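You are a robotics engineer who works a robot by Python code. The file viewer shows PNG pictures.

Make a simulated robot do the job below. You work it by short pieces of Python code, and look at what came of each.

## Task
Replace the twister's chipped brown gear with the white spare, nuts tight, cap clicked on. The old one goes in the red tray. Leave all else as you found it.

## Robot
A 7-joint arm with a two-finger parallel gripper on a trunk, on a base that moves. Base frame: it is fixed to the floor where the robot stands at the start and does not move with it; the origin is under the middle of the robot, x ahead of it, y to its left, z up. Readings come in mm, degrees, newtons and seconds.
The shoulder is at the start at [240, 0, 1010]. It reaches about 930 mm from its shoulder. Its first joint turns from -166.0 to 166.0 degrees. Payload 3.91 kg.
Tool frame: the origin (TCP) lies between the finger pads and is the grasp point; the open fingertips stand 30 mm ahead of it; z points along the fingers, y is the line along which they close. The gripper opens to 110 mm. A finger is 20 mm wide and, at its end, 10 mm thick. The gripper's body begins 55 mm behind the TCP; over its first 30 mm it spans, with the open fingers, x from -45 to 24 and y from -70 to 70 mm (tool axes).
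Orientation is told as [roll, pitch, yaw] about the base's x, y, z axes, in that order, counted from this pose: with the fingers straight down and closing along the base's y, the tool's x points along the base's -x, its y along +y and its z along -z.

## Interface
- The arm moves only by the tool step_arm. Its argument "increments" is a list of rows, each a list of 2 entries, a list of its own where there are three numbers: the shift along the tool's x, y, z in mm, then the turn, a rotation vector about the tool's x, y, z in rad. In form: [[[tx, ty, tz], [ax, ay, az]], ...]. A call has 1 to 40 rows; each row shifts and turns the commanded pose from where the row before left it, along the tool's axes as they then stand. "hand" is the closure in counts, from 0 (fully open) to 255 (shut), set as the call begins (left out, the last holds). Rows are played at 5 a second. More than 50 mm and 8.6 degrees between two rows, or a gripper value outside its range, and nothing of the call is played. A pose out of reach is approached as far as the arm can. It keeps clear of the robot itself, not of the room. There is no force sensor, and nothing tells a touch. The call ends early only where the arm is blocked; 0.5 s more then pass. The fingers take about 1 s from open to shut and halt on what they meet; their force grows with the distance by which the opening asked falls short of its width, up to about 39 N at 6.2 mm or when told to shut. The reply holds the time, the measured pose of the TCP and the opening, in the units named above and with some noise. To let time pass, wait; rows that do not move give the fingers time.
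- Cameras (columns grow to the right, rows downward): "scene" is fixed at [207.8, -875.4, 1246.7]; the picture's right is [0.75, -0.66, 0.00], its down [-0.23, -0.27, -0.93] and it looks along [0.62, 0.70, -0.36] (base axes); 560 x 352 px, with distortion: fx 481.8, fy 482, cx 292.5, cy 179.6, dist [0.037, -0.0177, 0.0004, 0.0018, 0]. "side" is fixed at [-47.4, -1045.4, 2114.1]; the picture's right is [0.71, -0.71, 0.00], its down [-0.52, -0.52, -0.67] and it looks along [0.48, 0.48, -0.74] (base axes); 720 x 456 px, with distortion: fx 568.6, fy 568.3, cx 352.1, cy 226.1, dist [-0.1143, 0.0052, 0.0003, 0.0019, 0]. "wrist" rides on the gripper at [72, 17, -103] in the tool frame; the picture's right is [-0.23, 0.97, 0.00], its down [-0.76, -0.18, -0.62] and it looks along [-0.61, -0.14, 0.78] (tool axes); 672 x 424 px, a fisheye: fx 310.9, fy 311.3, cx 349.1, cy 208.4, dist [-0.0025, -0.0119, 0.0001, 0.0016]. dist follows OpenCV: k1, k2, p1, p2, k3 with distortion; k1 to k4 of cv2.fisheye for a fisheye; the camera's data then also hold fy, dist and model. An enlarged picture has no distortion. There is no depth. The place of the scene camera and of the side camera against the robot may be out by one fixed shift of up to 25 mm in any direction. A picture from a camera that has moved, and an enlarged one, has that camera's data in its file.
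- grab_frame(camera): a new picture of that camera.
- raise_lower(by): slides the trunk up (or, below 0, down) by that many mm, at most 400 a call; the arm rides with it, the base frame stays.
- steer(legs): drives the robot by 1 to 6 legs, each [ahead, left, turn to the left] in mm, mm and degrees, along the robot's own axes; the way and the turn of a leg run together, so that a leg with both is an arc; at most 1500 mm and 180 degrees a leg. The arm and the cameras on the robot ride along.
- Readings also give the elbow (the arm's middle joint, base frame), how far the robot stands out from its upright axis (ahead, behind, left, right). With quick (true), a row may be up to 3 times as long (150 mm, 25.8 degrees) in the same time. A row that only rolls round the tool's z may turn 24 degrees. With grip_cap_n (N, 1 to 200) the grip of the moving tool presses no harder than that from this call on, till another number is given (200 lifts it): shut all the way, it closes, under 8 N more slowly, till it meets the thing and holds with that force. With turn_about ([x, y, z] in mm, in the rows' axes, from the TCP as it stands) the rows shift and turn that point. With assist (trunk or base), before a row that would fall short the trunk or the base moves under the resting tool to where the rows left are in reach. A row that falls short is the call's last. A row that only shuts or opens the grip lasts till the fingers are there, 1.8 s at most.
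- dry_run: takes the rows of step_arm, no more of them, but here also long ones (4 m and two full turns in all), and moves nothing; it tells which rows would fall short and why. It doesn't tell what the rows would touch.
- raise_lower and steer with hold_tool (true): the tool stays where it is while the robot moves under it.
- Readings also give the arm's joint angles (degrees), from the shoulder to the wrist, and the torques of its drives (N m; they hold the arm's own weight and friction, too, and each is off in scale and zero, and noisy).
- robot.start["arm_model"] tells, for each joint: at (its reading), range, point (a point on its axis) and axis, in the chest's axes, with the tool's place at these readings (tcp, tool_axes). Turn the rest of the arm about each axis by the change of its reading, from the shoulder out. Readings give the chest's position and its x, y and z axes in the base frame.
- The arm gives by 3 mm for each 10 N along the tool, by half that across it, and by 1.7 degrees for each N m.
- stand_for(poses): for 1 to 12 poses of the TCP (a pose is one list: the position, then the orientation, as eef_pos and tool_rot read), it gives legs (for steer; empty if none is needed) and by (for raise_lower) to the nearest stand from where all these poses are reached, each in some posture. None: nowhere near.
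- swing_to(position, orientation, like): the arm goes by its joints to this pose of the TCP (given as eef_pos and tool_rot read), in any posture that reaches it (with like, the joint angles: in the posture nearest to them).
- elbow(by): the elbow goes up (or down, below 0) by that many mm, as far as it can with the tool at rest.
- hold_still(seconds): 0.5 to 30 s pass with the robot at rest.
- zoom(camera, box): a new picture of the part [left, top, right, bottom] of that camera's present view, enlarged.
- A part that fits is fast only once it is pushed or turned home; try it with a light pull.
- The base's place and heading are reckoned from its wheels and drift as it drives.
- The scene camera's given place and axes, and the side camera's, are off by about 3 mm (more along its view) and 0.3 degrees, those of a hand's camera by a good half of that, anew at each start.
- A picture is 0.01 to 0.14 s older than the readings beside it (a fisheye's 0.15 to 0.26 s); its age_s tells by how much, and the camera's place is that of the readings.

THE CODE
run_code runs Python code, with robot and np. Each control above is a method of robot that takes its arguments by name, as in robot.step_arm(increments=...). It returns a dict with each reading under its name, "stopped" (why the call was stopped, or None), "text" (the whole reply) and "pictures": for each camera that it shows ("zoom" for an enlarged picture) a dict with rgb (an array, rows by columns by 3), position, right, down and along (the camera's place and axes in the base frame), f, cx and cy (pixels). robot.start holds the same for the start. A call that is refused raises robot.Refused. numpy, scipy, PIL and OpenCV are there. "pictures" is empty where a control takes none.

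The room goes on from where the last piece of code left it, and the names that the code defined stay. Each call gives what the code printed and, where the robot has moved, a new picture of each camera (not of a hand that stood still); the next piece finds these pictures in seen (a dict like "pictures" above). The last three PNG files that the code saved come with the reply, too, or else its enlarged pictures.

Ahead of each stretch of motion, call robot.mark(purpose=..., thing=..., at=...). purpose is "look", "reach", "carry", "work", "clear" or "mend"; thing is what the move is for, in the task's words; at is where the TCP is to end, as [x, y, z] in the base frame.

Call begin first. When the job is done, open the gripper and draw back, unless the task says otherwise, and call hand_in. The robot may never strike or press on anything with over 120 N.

Request:
begin()

```text
The code runs in /workdir/runs/start0.
time_s: 0.0
eef_pos: [539.7, -53.9, 1079.9]
tool_rot: [0.1, 0.0, -0.1]
grip_width: 110.0
joint angles: [-64.2, 117.4, 54.8, 122.1, 47.7, 100.9, 109.0]
joint torques: [-0.4, 9.37, -6.06, -4.31, 0.01, 0.13, 0.02]
elbow: [400.6, 262.9, 1195.1]
trunk travel left (down, up): [-525.0, 157.0]
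robot x, y, heading: [0.8, 0.3, -0.1]
stands out: [585.0, 340.0, 340.0, 340.0]
chest position: [139.8, 0.3, 1011.0]
chest axes: [[1.0, 0.0, 0.0], [0.0, 1.0, 0.0], [0.0, 0.0, 1.0]]
at 0 s; pictures: scene, wrist, side
```

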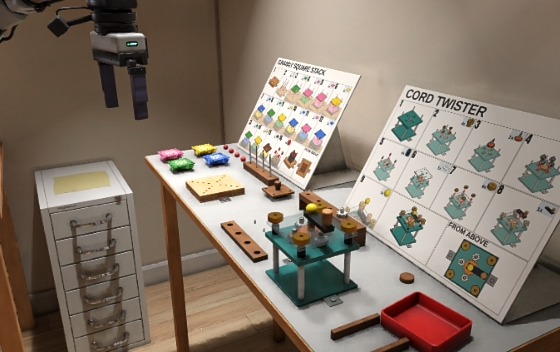

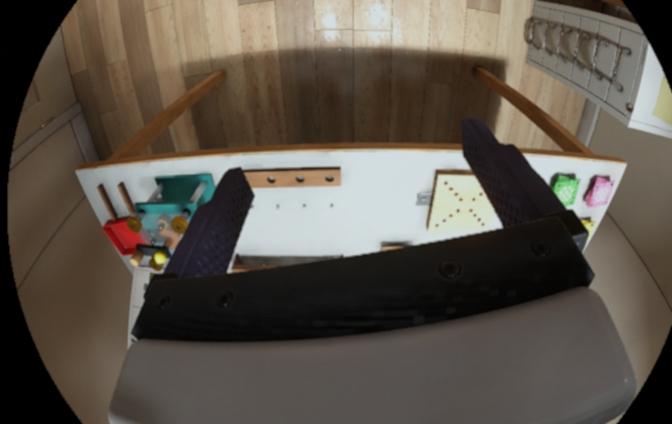

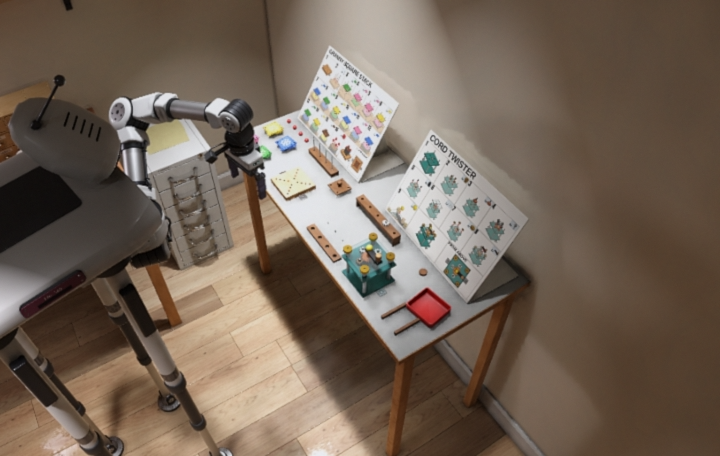

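```python
from PIL import Image
print(robot.start.keys())
print(robot.start['arm_model'])
def zs(cam,box,name):
    r=robot.zoom(camera=cam,box=box)
    p=r['pictures']['zoom']
    Image.fromarray(p['rgb']).save(name)
    print(name,p['rgb'].shape,{k:v for k,v in p.items() if k!='rgb'})
    return p
a=zs('scene',[340,80,560,330],'a.png')
b=zs('scene',[250,180,390,320],'b.png')
c=zs('side',[300,180,460,340],'c.png')
```

```text
dict_keys(['stopped', 'text', 'time_s', 'eef_pos', 'tool_rot', 'grip_width', 'joint angles', 'joint torques', 'elbow', 'trunk travel left (down, up)', 'robot x, y, heading', 'stands out', 'chest position', 'chest axes', 'pictures', 'arm_model'])
{'at': [-64.16, 117.39, 54.82, 122.13, 47.65, 100.89, 108.98], 'range': [[-164.0, 164.0], [-66.0, 124.0], [-147.0, 147.0], [2.0, 147.0], [-164.0, 164.0], [-115.0, 115.0], [-172.0, 172.0]], 'point': [[100.0, 0.0, 100.0], [100.0, 0.0, 0.0], [141.8, 86.3, 49.7], [261.2, 266.7, 183.7], [321.2, 172.4, 228.7], [399.3, -54.9, 274.9], [399.3, -54.9, 204.9]], 'axis': [[0.0, 0.0, -1.0], [0.9001, -0.4358, 0.0], [0.3869, 0.7991, 0.4601], [0.6824, 0.0874, -0.7257], [0.3194, -0.9287, 0.1885], [0.9456, 0.3252, 0.0001], [0.0, 0.0004, -1.0]], 'slides': [False, False, False, False, False, False, False], 'tcp': [399.3, -54.8, 69.9], 'tool_axes': [[-1.0, 0.0001, 0.0], [0.0001, 1.0, 0.0004], [0.0, 0.0004, -1.0]]}
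a.png (350, 560, 3) {'position': array([ 207.8, -875.4, 1246.7]), 'right': array([ 0.7512, -0.6601,  0.    ]), 'down': array([-0.2348, -0.2673, -0.9346]), 'along': array([ 0.6169,  0.7021, -0.3558]), 'f': 677.2, 'cx': 149.8, 'cy': 139.6, 'age_s': 0.078}
b.png (350, 560, 3) {'position': array([ 207.8, -875.4, 1246.7]), 'right': array([ 0.7512, -0.6601,  0.    ]), 'down': array([-0.2348, -0.2673, -0.9346]), 'along': array([ 0.6169,  0.7021, -0.3558]), 'f': 1209.4, 'cx': 211.2, 'cy': -1.1, 'age_s': 0.078}
c.png (456, 720, 3) {'position': array([  -47.4, -1045.4,  2114.1]), 'right': array([ 0.7068, -0.7074,  0.    ]), 'down': array([-0.5223, -0.5218, -0.6744]), 'along': array([ 0.4771,  0.4767, -0.7383]), 'f': 1610.1, 'cx': 280.2, 'cy': 131.0, 'age_s': 0.032}
at 0 s; pictures: a.png, b.png, c.png
```

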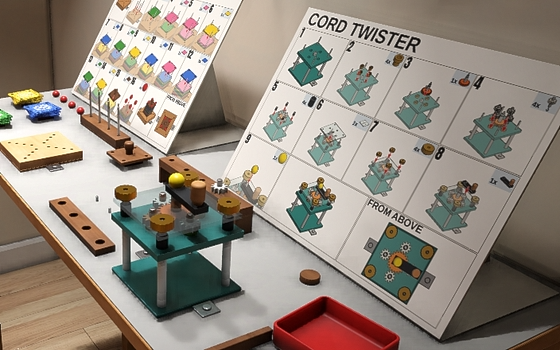

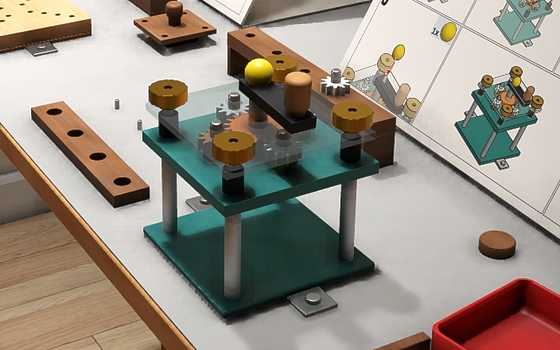

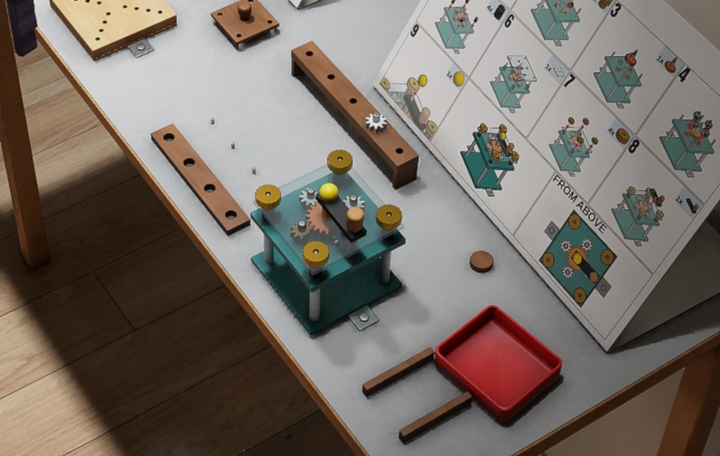

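```python
def zs(cam,box,name,up=2):
    r=robot.zoom(camera=cam,box=box)
    p=r['pictures']['zoom']
    im=Image.fromarray(p['rgb'])
    im=im.resize((im.width*up,im.height*up),Image.LANCZOS)
    im.save(name)
    return p
a=zs('scene',[385,95,480,155],'a.png')
b=zs('scene',[465,110,560,185],'b.png')
c=zs('scene',[365,145,460,205],'c.png')
```

```text
at 0 s; pictures: a.png, b.png, c.png
```

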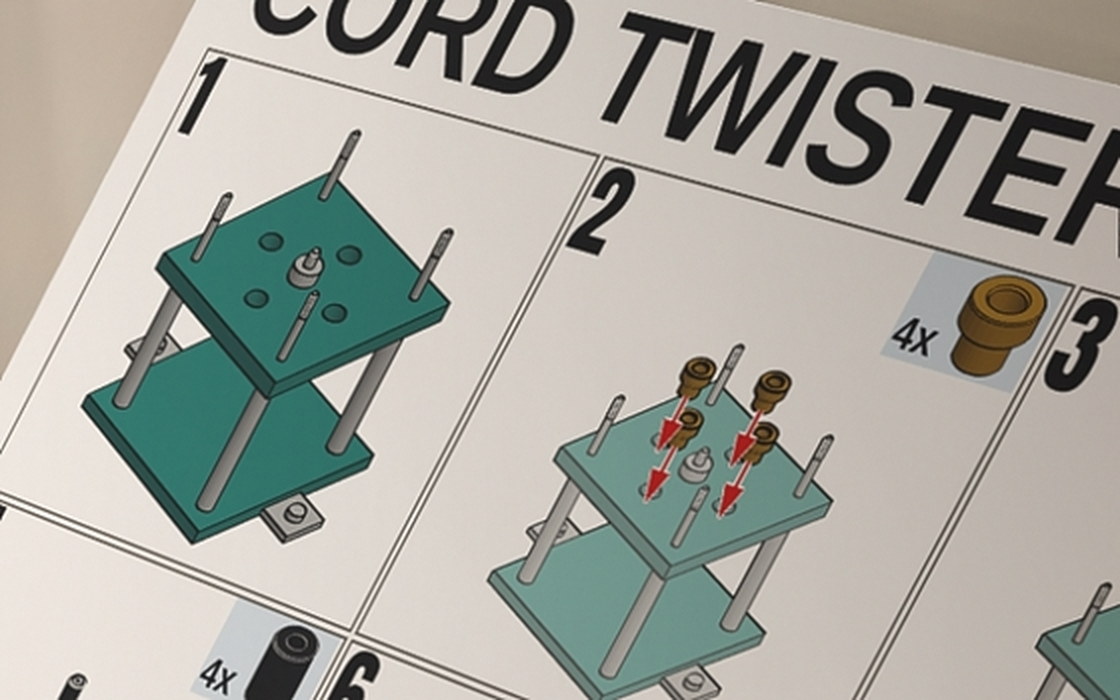

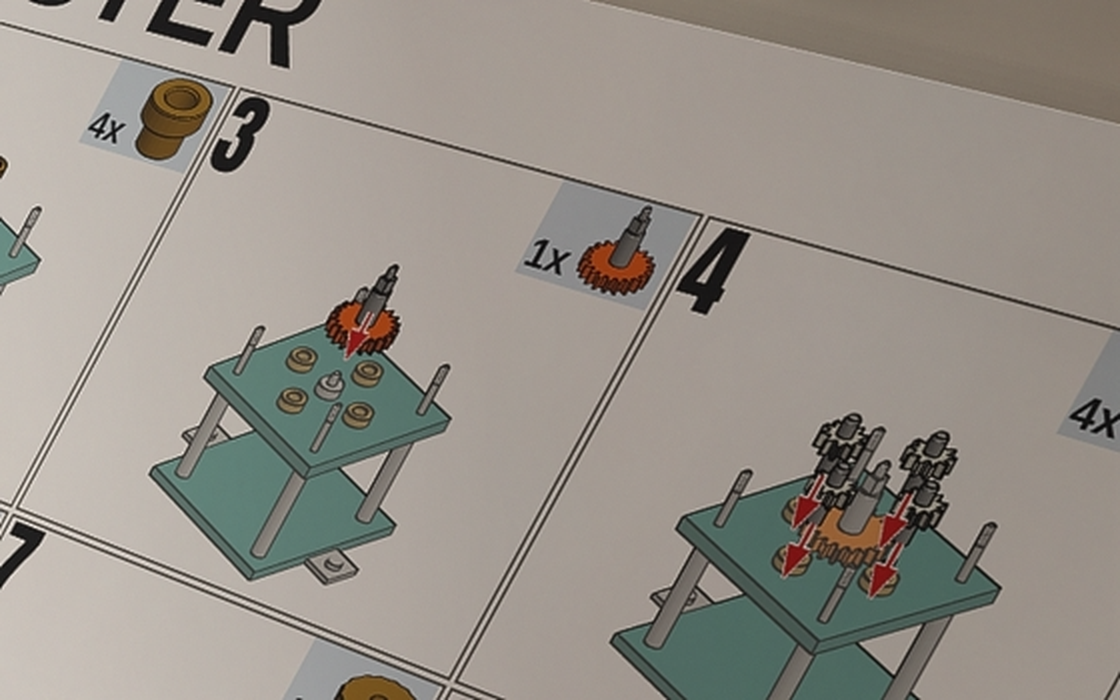

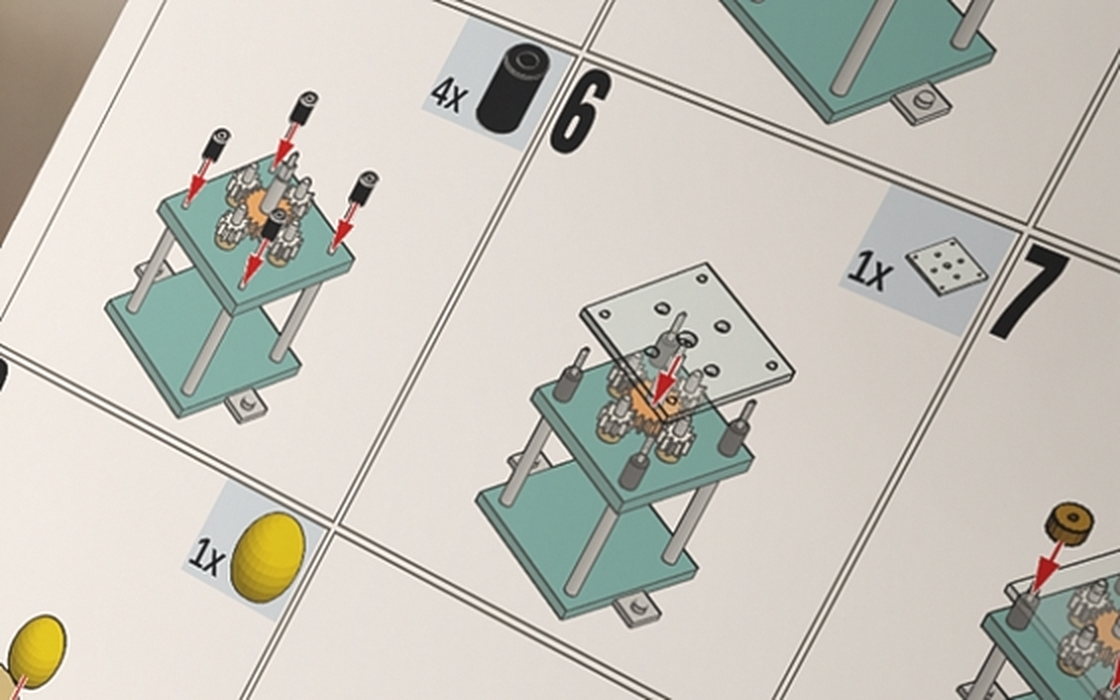

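```python
a=zs('scene',[445,170,545,235],'a.png')
b=zs('scene',[345,190,440,250],'b.png')
c=zs('scene',[425,225,520,300],'c.png')
```

```text
at 0 s; pictures: a.png, b.png, c.png
```

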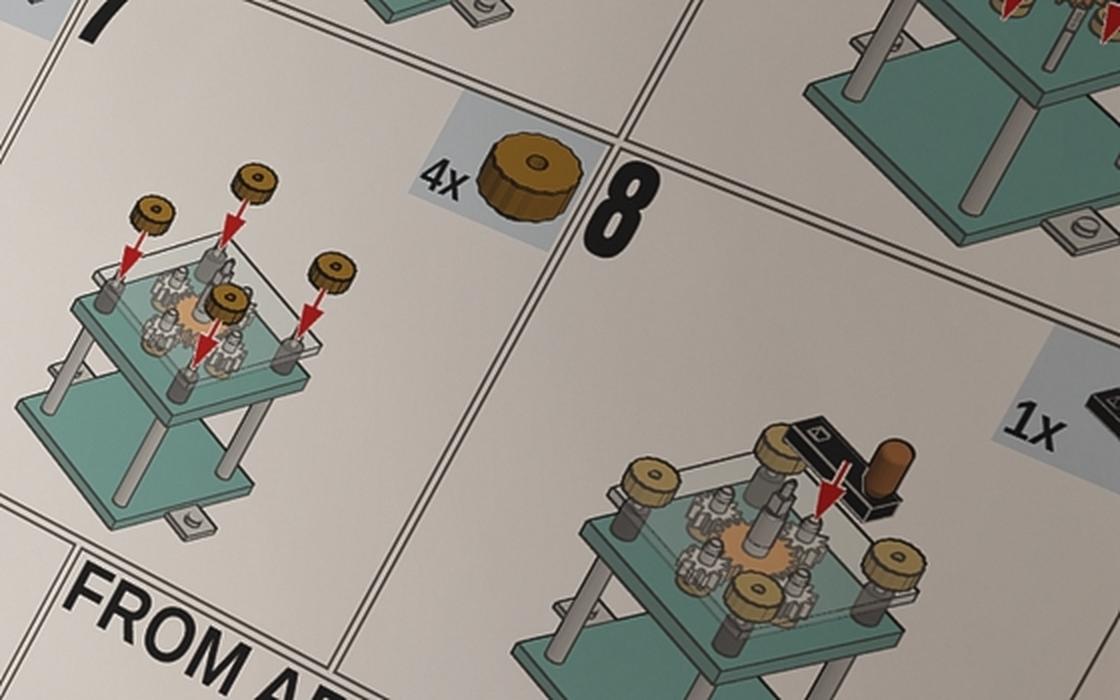

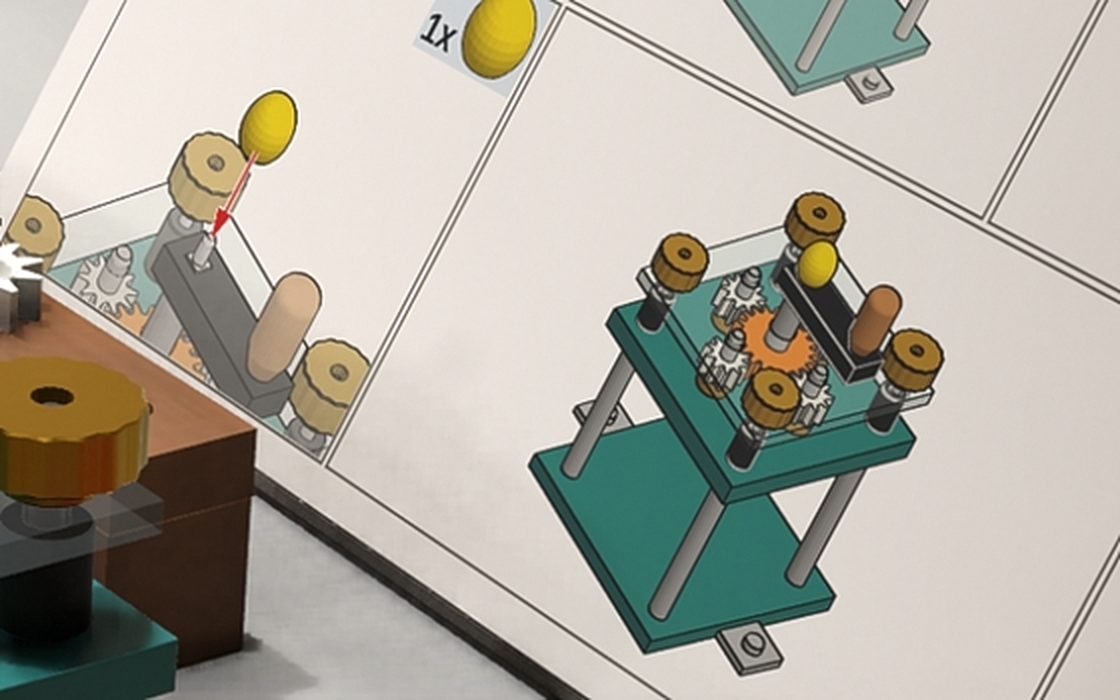

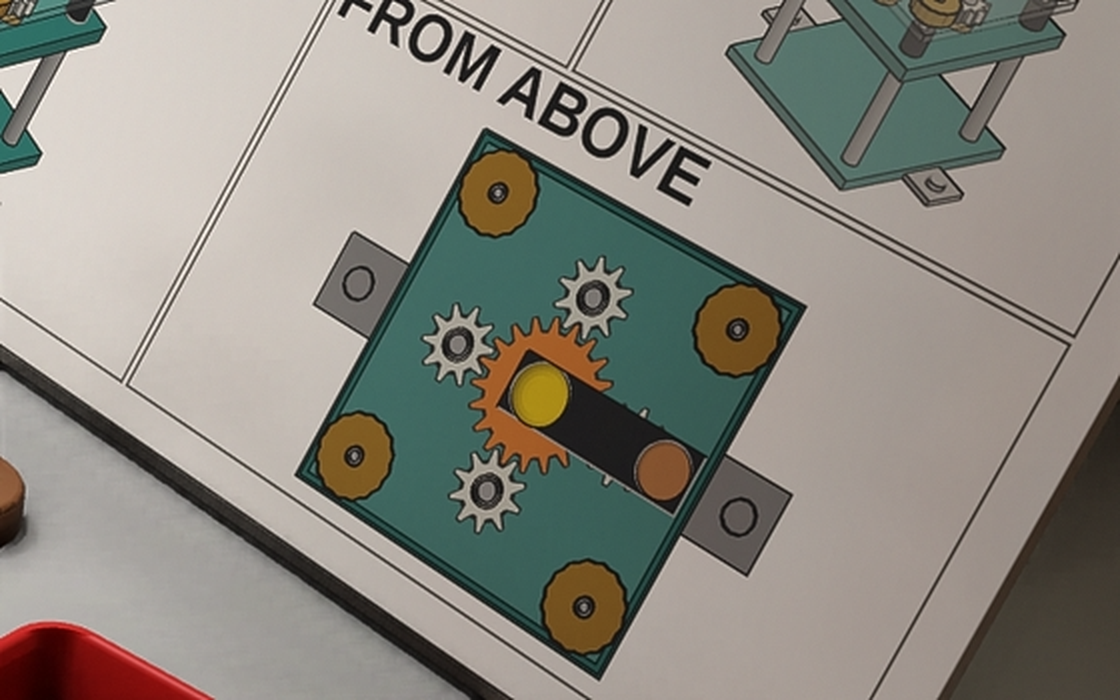

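```python
a=zs('scene',[265,195,365,260],'a.png')
b=zs('side',[335,220,410,295],'b.png')
c=zs('side',[295,185,415,265],'c.png')
```

```text
at 0 s; pictures: a.png, b.png, c.png
```

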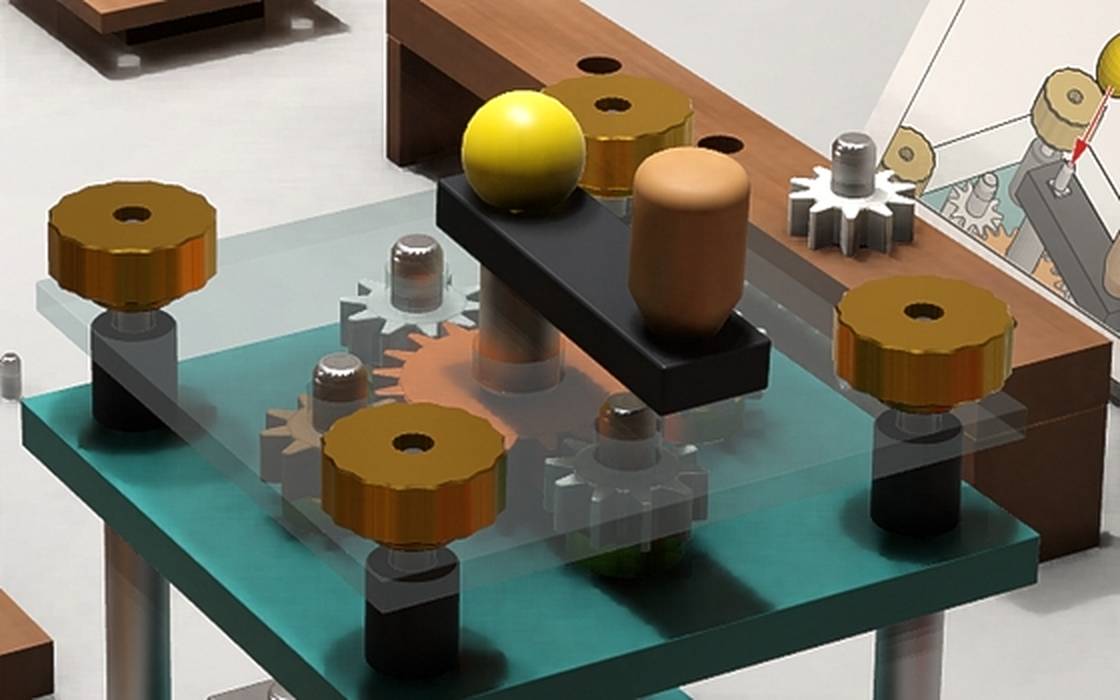

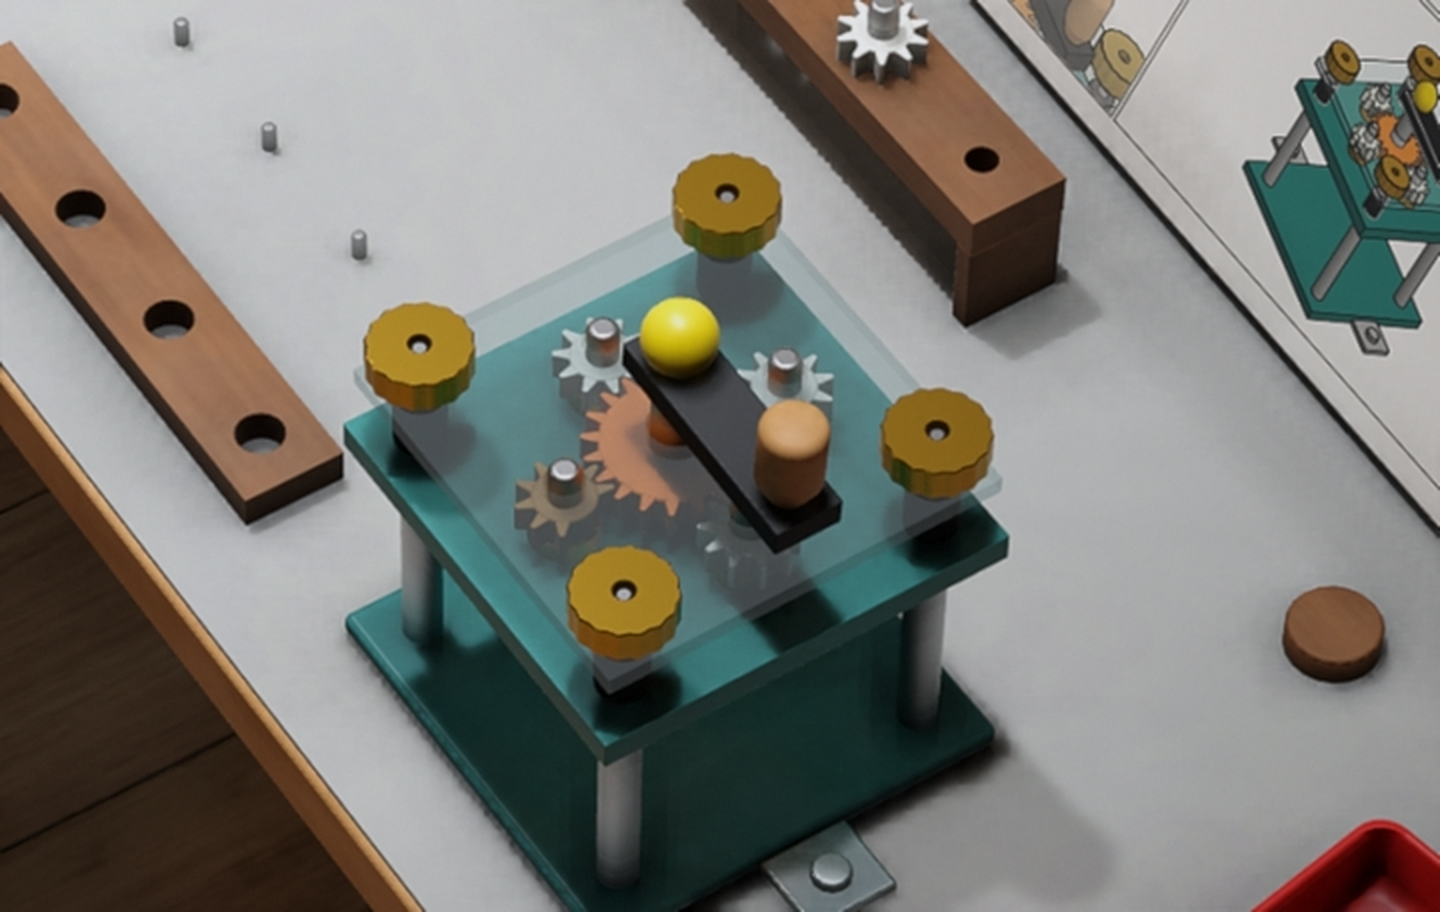

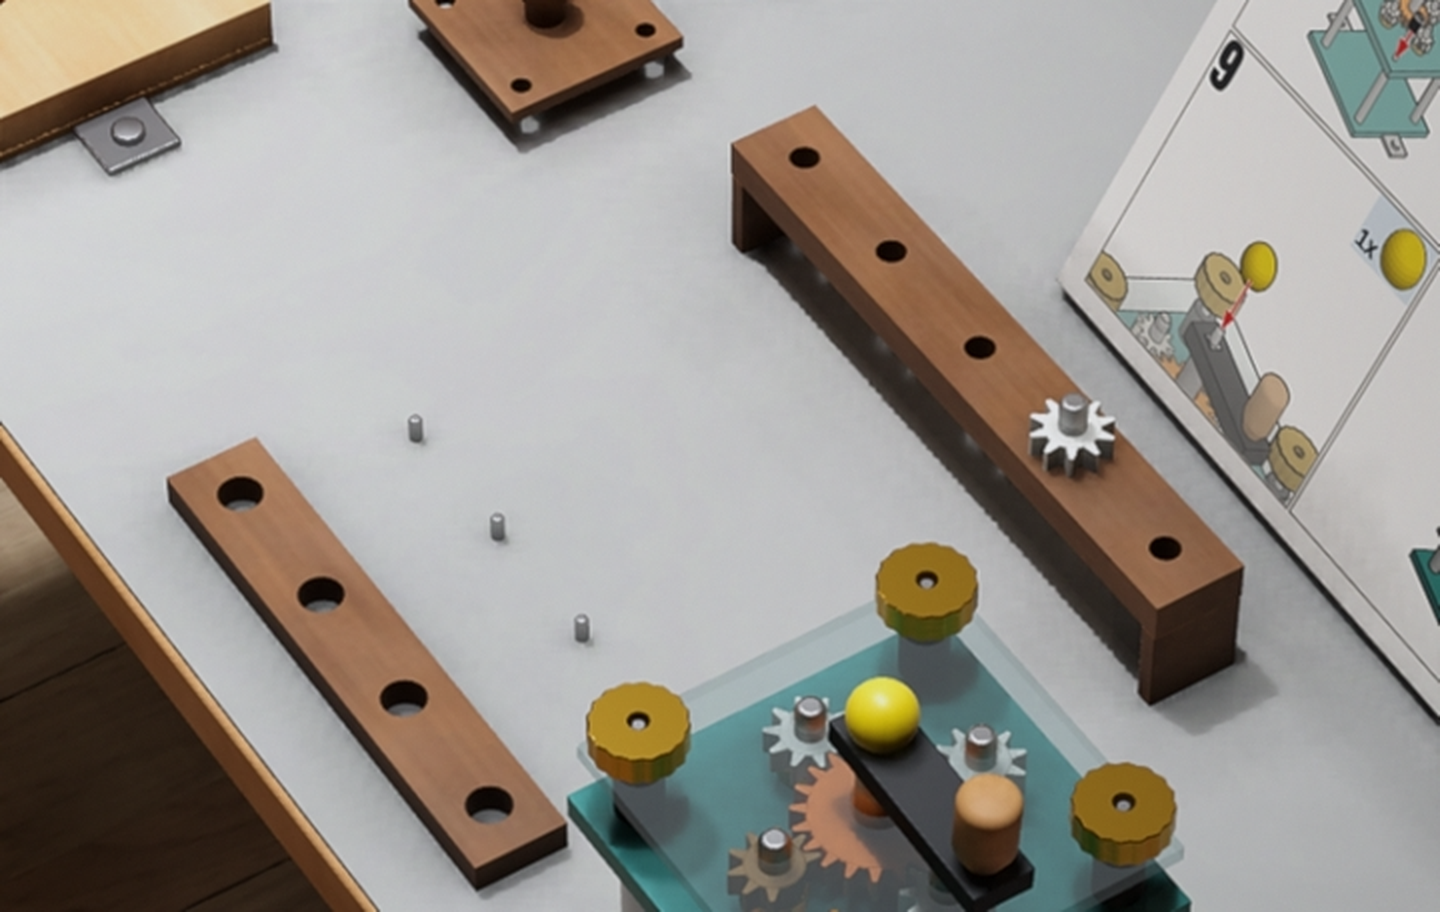

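```python
Z={}
def zs(cam,box,name,up=2):
    r=robot.zoom(camera=cam,box=box)
    p=dict(r['pictures']['zoom'])
    im=Image.fromarray(p['rgb'])
    im=im.resize((im.width*up,im.height*up),Image.LANCZOS)
    im.save(name+'.png')
    p['up']=up
    Z[name]=p
    return p
a=zs('side',[370,255,470,345],'s_tray')
b=zs('scene',[310,260,480,352],'c_tray')
c=zs('scene',[205,185,305,270],'c_strip')
```

```text
at 0 s; pictures: s_tray.png, c_tray.png, c_strip.png
```

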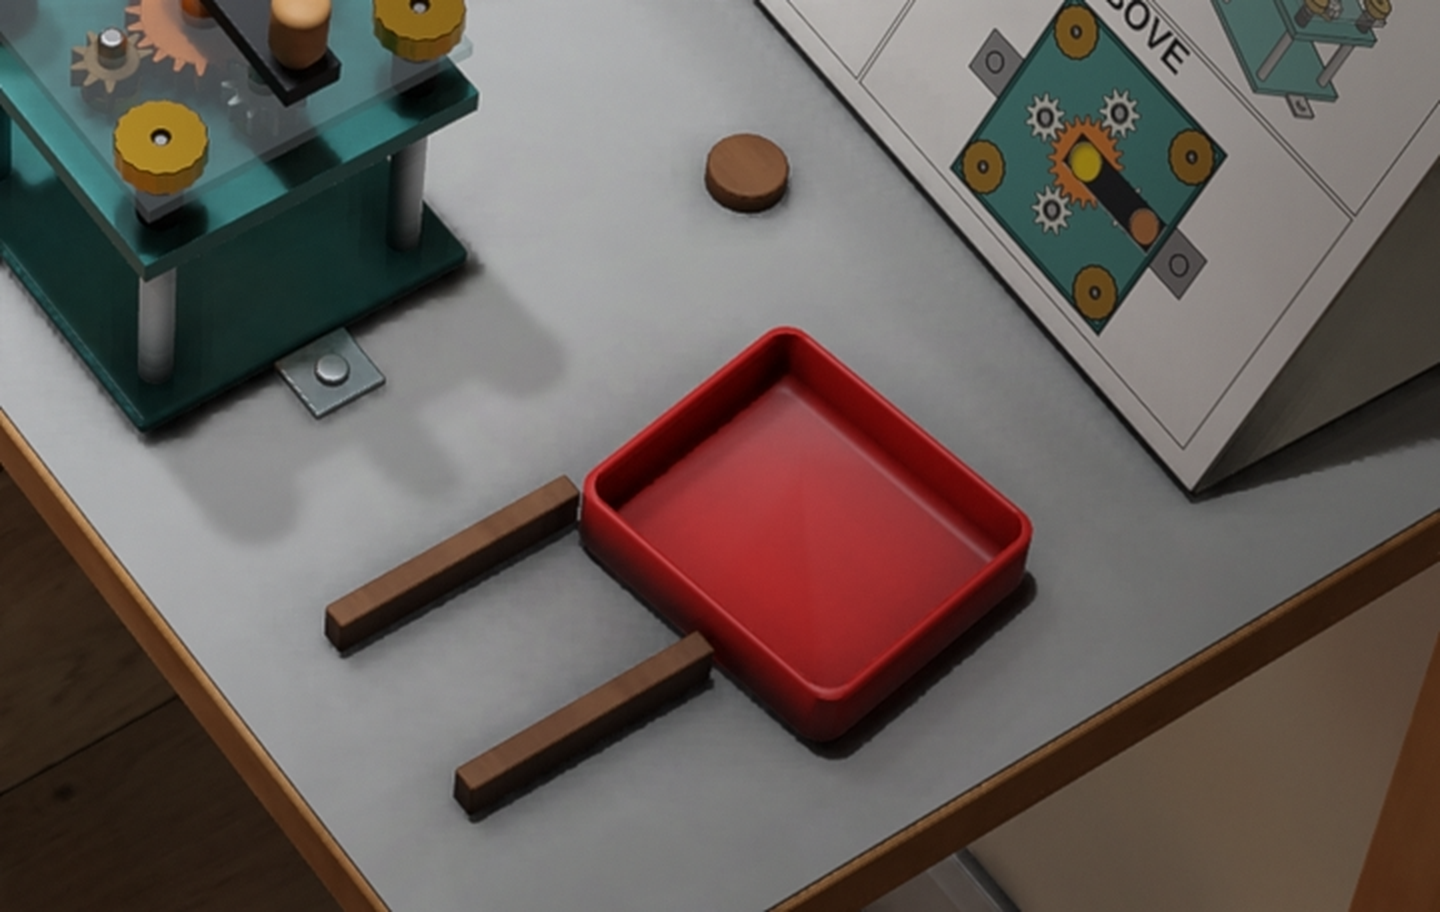

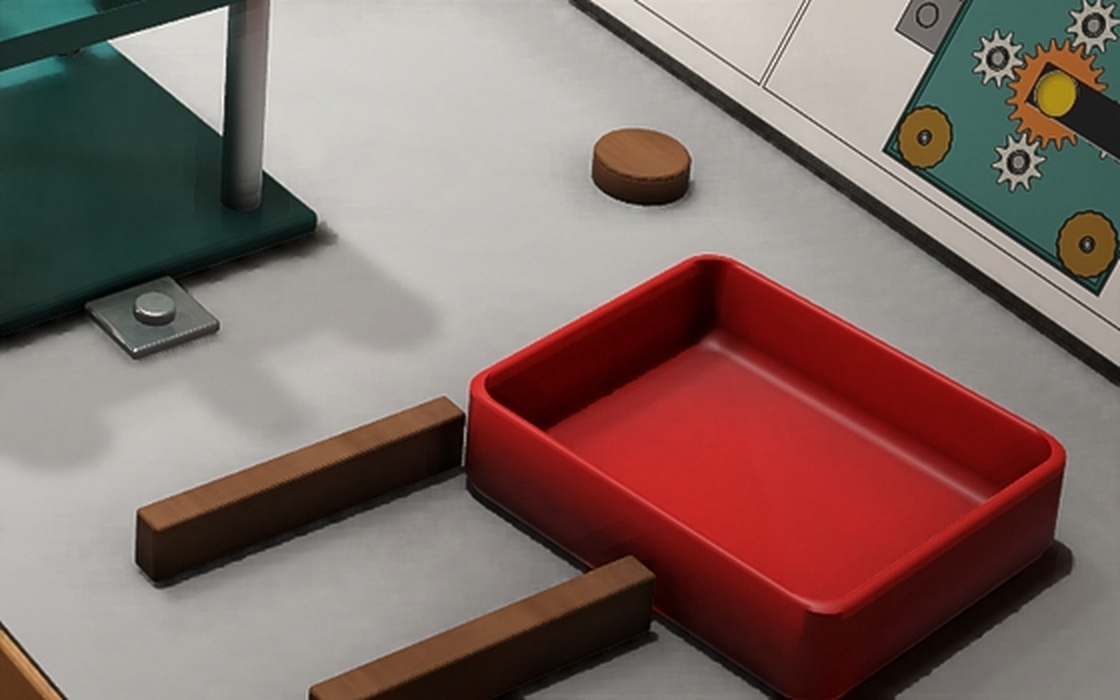

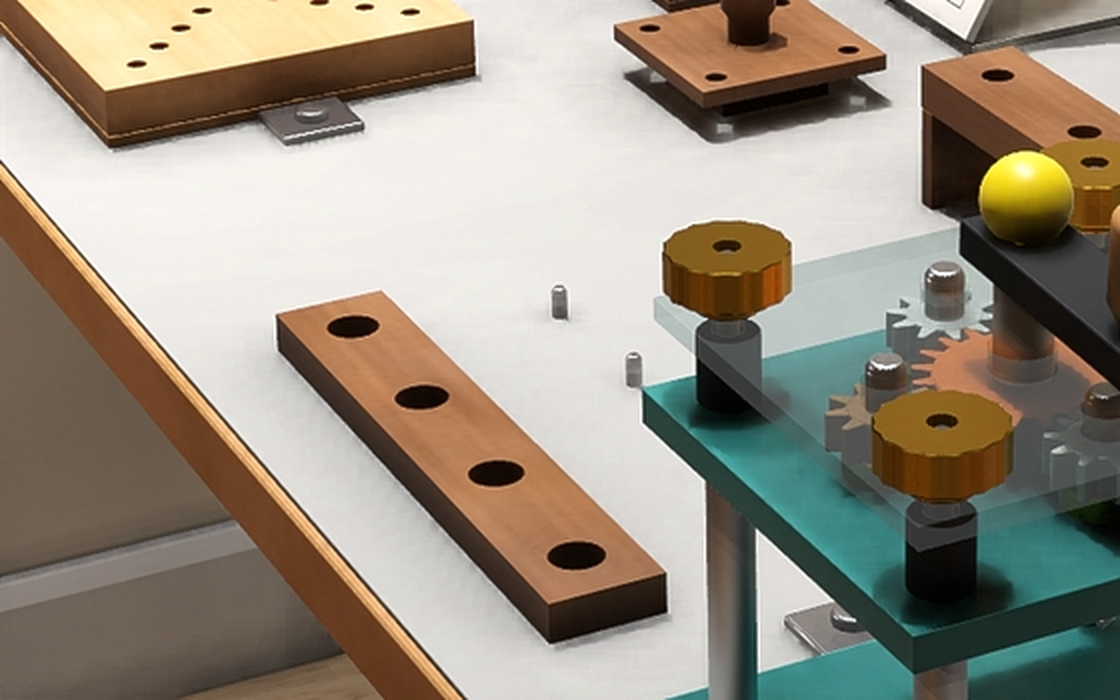

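```python
a=zs('scene',[265,195,365,260],'c_tw')
b=zs('side',[335,220,410,295],'s_tw')
c=zs('wrist',[90,150,360,300],'w0')
```

```text
at 0 s; pictures: c_tw.png, s_tw.png, w0.png
```

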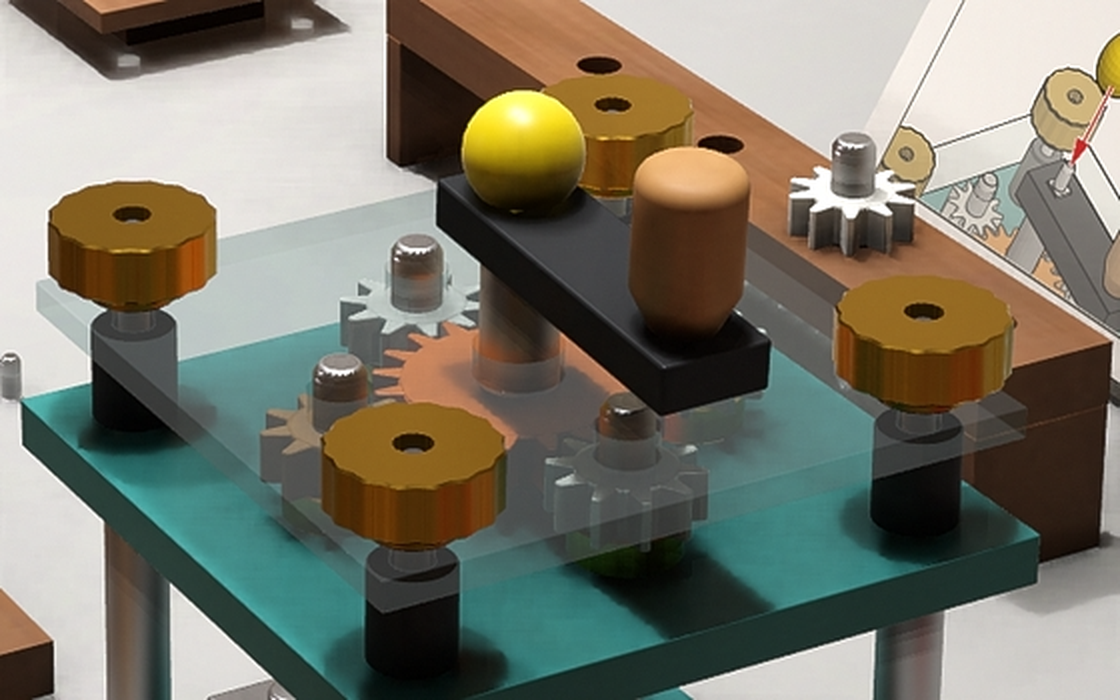

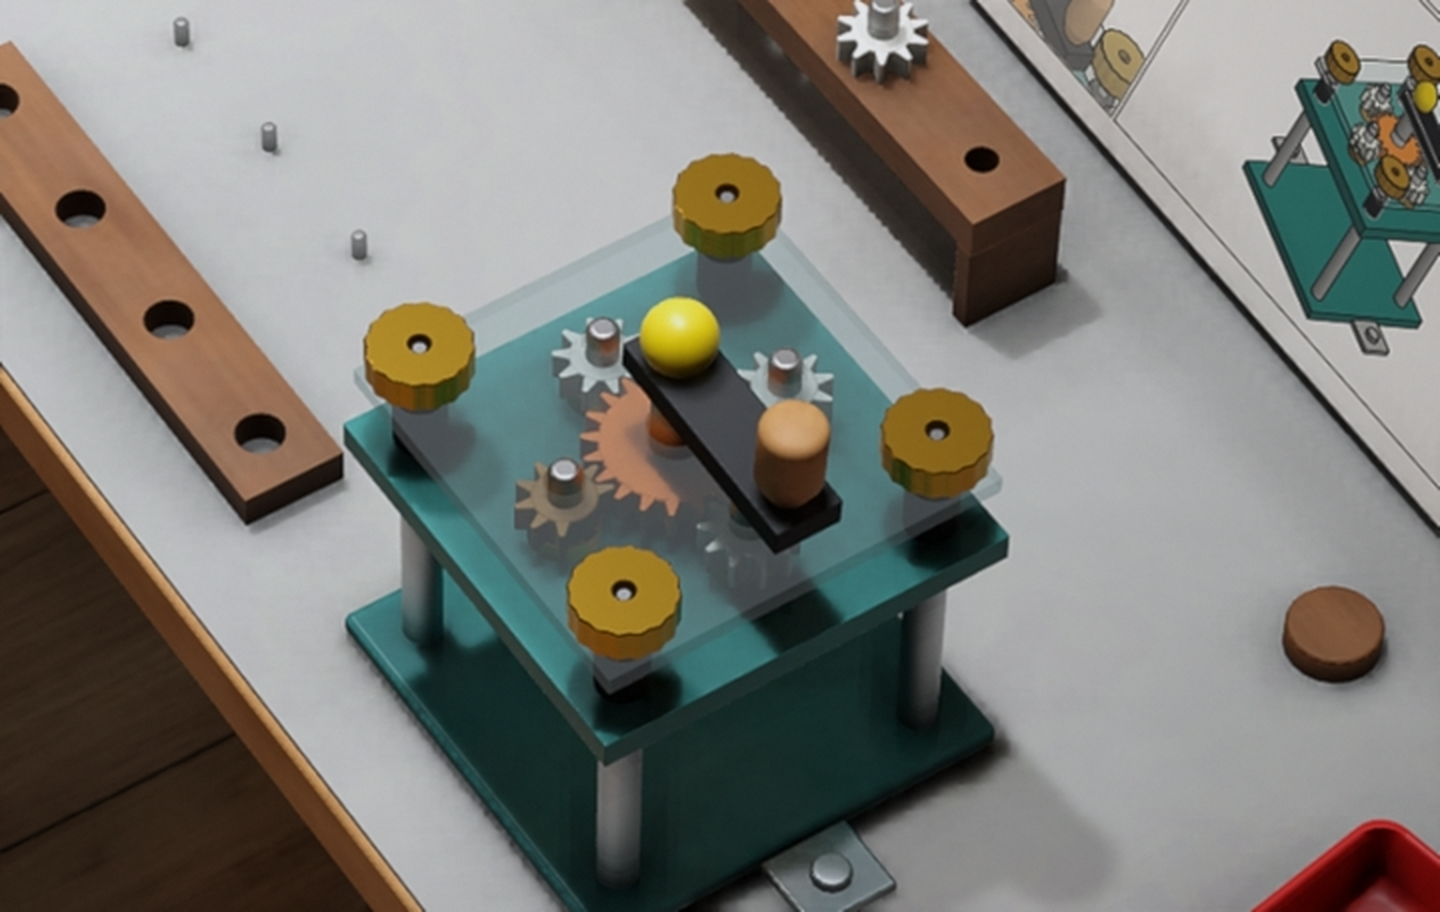

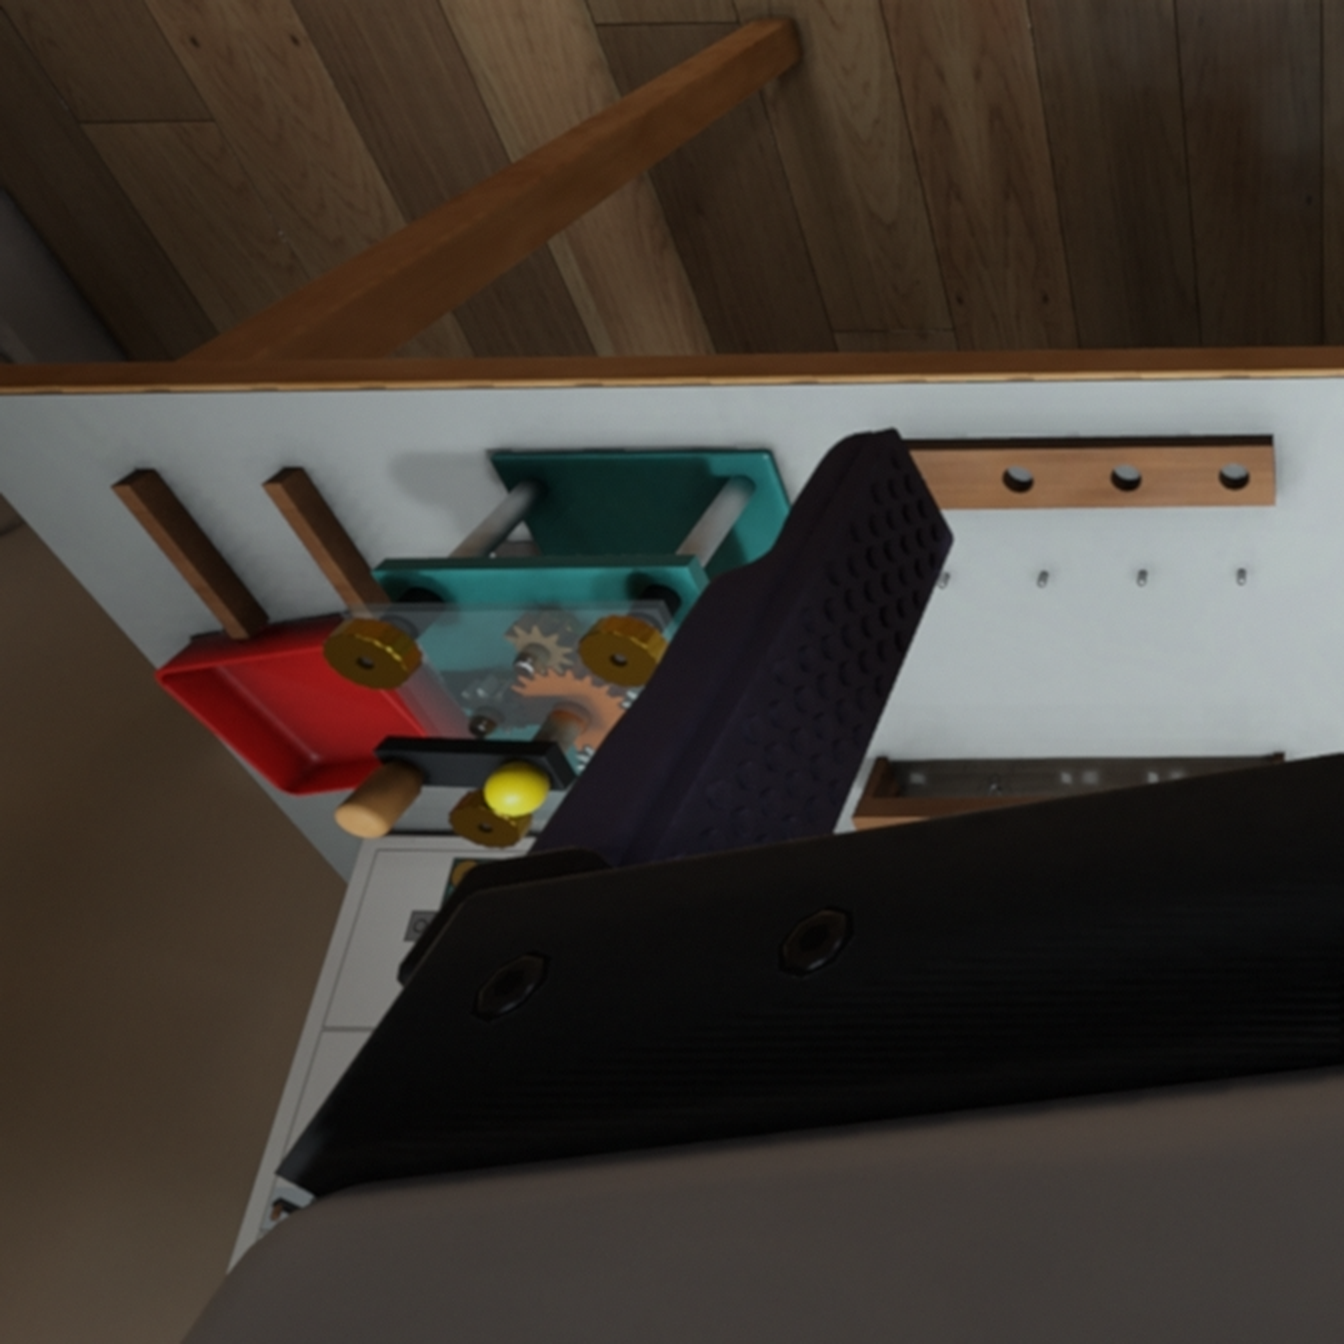

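```python
def ray(name,u,v):
    p=Z[name]; up=p['up']
    u=(u+.5)/up-.5; v=(v+.5)/up-.5
    d=np.array(p['along'])+np.array(p['right'])*(u-p['cx'])/p['f']+np.array(p['down'])*(v-p['cy'])/p['f']
    return np.array(p['position'],float),d/np.linalg.norm(d)
def tri(*obs):
    A=np.zeros((3,3));b=np.zeros(3);R=[]
    for o in obs:
        c,d=ray(*o);M=np.eye(3)-np.outer(d,d);A+=M;b+=M@c;R.append((c,M))
    X=np.linalg.solve(A,b)
    return X,[round(float(np.linalg.norm(M@(X-c))),1) for c,M in R]
def onz(name,u,v,z):
    c,d=ray(name,u,v);return c+d*(z-c[2])/d[2]
def proj(name,X):
    p=Z[name];up=p['up'];r=np.array(X,float)-p['position']
    z=r@p['along'];u=p['cx']+p['f']*(r@p['right'])/z;v=p['cy']+p['f']*(r@p['down'])/z
    return np.array([(u+.5)*up-.5,(v+.5)*up-.5])
np.set_printoptions(precision=2,suppress=True)
for k in Z: print(k,{a:b for a,b in Z[k].items() if a!='rgb'})
pts={
'nutNL':[('c_tw',132,214),('s_tw',419,343),('w0',619,659)],
'nutNR':[('c_tw',413,442),('s_tw',624,590),('w0',366,662)],
'nutFL':[('c_tw',612,104),('s_tw',727,193)],
'nutFR':[('c_tw',923,311),('s_tw',937,429),('w0',485,828)],
'cap':[('c_tw',523,151),('s_tw',680,337),('w0',516,790)],
'oldtop':[('c_tw',340,362),('s_tw',564,468),('w0',523,664)],
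'g_L':[('c_tw',417,243),('s_tw',602,327)],
'knobtop':[('c_tw',692,168),('s_tw',794,422)],
'platecornerNL':[('c_tw',22,401),('s_tw',344,427),('w0',698,558)],
'platecornerFR':[('c_tw',1038,537),('s_tw',1008,537)],
'strip_corner':[('c_strip',549,604),('s_tw',246,502)],
'hole4':[('c_strip',577,555),('s_tw',260,433)],
'hole3':[('c_strip',496,473),('s_tw',169,318),('w0',1018,478)],
'hole2':[('c_strip',422,397),('s_tw',80,208),('w0',1126,477)],
'puck':[('c_tray',642,152),('s_tray',747,165)],
'rail1a':[('c_tray',155,531),('s_tray',340,625)],
'rail1b':[('c_tray',446,397),('s_tray',564,476)],
'rail2b':[('c_tray',634,556),('s_tray',698,631)],
'rail1bot':[('c_tray',156,582),('s_tray',342,652)],
}
for k,o in pts.items():
    print(k,*tri(*o[:2]), '| 3 views:' ,*(tri(*o) if len(o)>2 else []))
```

```text
s_tray {'position': array([  -47.4, -1045.4,  2114.1]), 'right': array([ 0.71, -0.71,  0.  ]), 'down': array([-0.52, -0.52, -0.67]), 'along': array([ 0.48,  0.48, -0.74]), 'f': 2848.0, 'cx': 17.5, 'cy': -144.8, 'age_s': 0.032, 'up': 2}
c_tray {'position': array([ 207.8, -875.4, 1246.7]), 'right': array([ 0.75, -0.66,  0.  ]), 'down': array([-0.23, -0.27, -0.93]), 'along': array([ 0.62,  0.7 , -0.36]), 'f': 1600.1, 'cx': -57.6, 'cy': -242.2, 'age_s': 0.078, 'up': 2}
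c_strip {'position': array([ 207.8, -875.4, 1246.7]), 'right': array([ 0.75, -0.66,  0.  ]), 'down': array([-0.23, -0.27, -0.93]), 'along': array([ 0.62,  0.7 , -0.36]), 'f': 1988.5, 'cx': 434.5, 'cy': -22.4, 'age_s': 0.078, 'up': 2}
c_tw {'position': array([ 207.8, -875.4, 1246.7]), 'right': array([ 0.75, -0.66,  0.  ]), 'down': array([-0.23, -0.27, -0.93]), 'along': array([ 0.62,  0.7 , -0.36]), 'f': 2598.0, 'cx': 159.0, 'cy': -82.8, 'age_s': 0.078, 'up': 2}
s_tw {'position': array([  -47.4, -1045.4,  2114.1]), 'right': array([ 0.71, -0.71,  0.  ]), 'down': array([-0.52, -0.52, -0.67]), 'along': array([ 0.48,  0.48, -0.74]), 'f': 3450.6, 'cx': 235.8, 'cy': 37.1, 'age_s': 0.032, 'up': 2}
w0 {'position': array([ 465.7,  -37.8, 1183.4]), 'right': array([0.23, 0.97, 0.  ]), 'down': array([ 0.76, -0.18,  0.62]), 'along': array([ 0.61, -0.14, -0.78]), 'f': 558.1, 'cx': 651.6, 'cy': 292.1, 'age_s': 0.187, 'up': 2}
nutNL [ 661.02 -318.64  912.19] [1.3, 1.3] | 3 views: [ 660.99 -317.    909.52] [1.7, 2.7, 3.5]
nutNR [ 643.44 -401.08  911.58] [1.1, 1.1] | 3 views: [ 643.02 -400.    909.4 ] [1.6, 2.4, 3.4]
nutFL [ 744.22 -336.98  912.11] [0.8, 0.8] | 3 views:
nutFR [ 727.17 -419.01  911.15] [0.5, 0.5] | 3 views: [ 726.44 -418.59  909.46] [1.6, 1.8, 3.3]
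cap [ 693.43 -369.86  930.25] [0.9, 0.9] | 3 views: [ 693.38 -368.79  928.08] [1.6, 2.0, 3.0]
oldtop [ 664.22 -362.3   902.46] [1.0, 1.0] | 3 views: [ 663.44 -361.12  899.89] [2.0, 2.9, 4.4]
g_L [ 700.53 -339.08  902.12] [0.9, 0.9] | 3 views:
knobtop [ 684.56 -412.91  944.86] [0.7, 0.7] | 3 views:
platecornerNL [ 650.58 -304.05  878.46] [1.5, 1.5] | 3 views: [ 651.99 -299.68  872.82] [2.8, 3.5, 4.9]
platecornerFR [ 737.66 -434.03  876.21] [0.3, 0.3] | 3 views:
strip_corner [ 656.62 -261.94  808.32] [1.9, 1.9] | 3 views:
hole4 [ 674.22 -248.67  808.17] [1.7, 1.7] | 3 views:
hole3 [ 683.54 -206.07  808.27] [2.0, 2.0] | 3 views: [ 682.22 -205.51  806.9 ] [1.1, 3.7, 3.8]
hole2 [ 692.37 -164.15  808.76] [1.9, 1.9] | 3 views: [ 691.47 -163.06  806.93] [1.2, 3.6, 3.7]
puck [ 819.1  -472.13  803.95] [0.3, 0.3] | 3 views:
rail1a [ 618.41 -495.78  805.32] [0.8, 0.8] | 3 views:
rail1b [ 697.38 -508.1   807.75] [0.1, 0.1] | 3 views:
rail2b [ 686.14 -567.05  806.06] [0.5, 0.5] | 3 views:
rail1bot [ 618.87 -496.49  792.31] [1.1, 1.1] | 3 views:
at 0 s; pictures: none, as the robot has not moved
```

```python
a=zs('scene',[75,55,175,125],'c_f0')
b=zs('side',[200,135,320,211],'s_f0')
c=zs('wrist',[160,90,600,290],'w_f0')
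```

```text
at 0 s; pictures: c_f0.png, s_f0.png, w_f0.png
```

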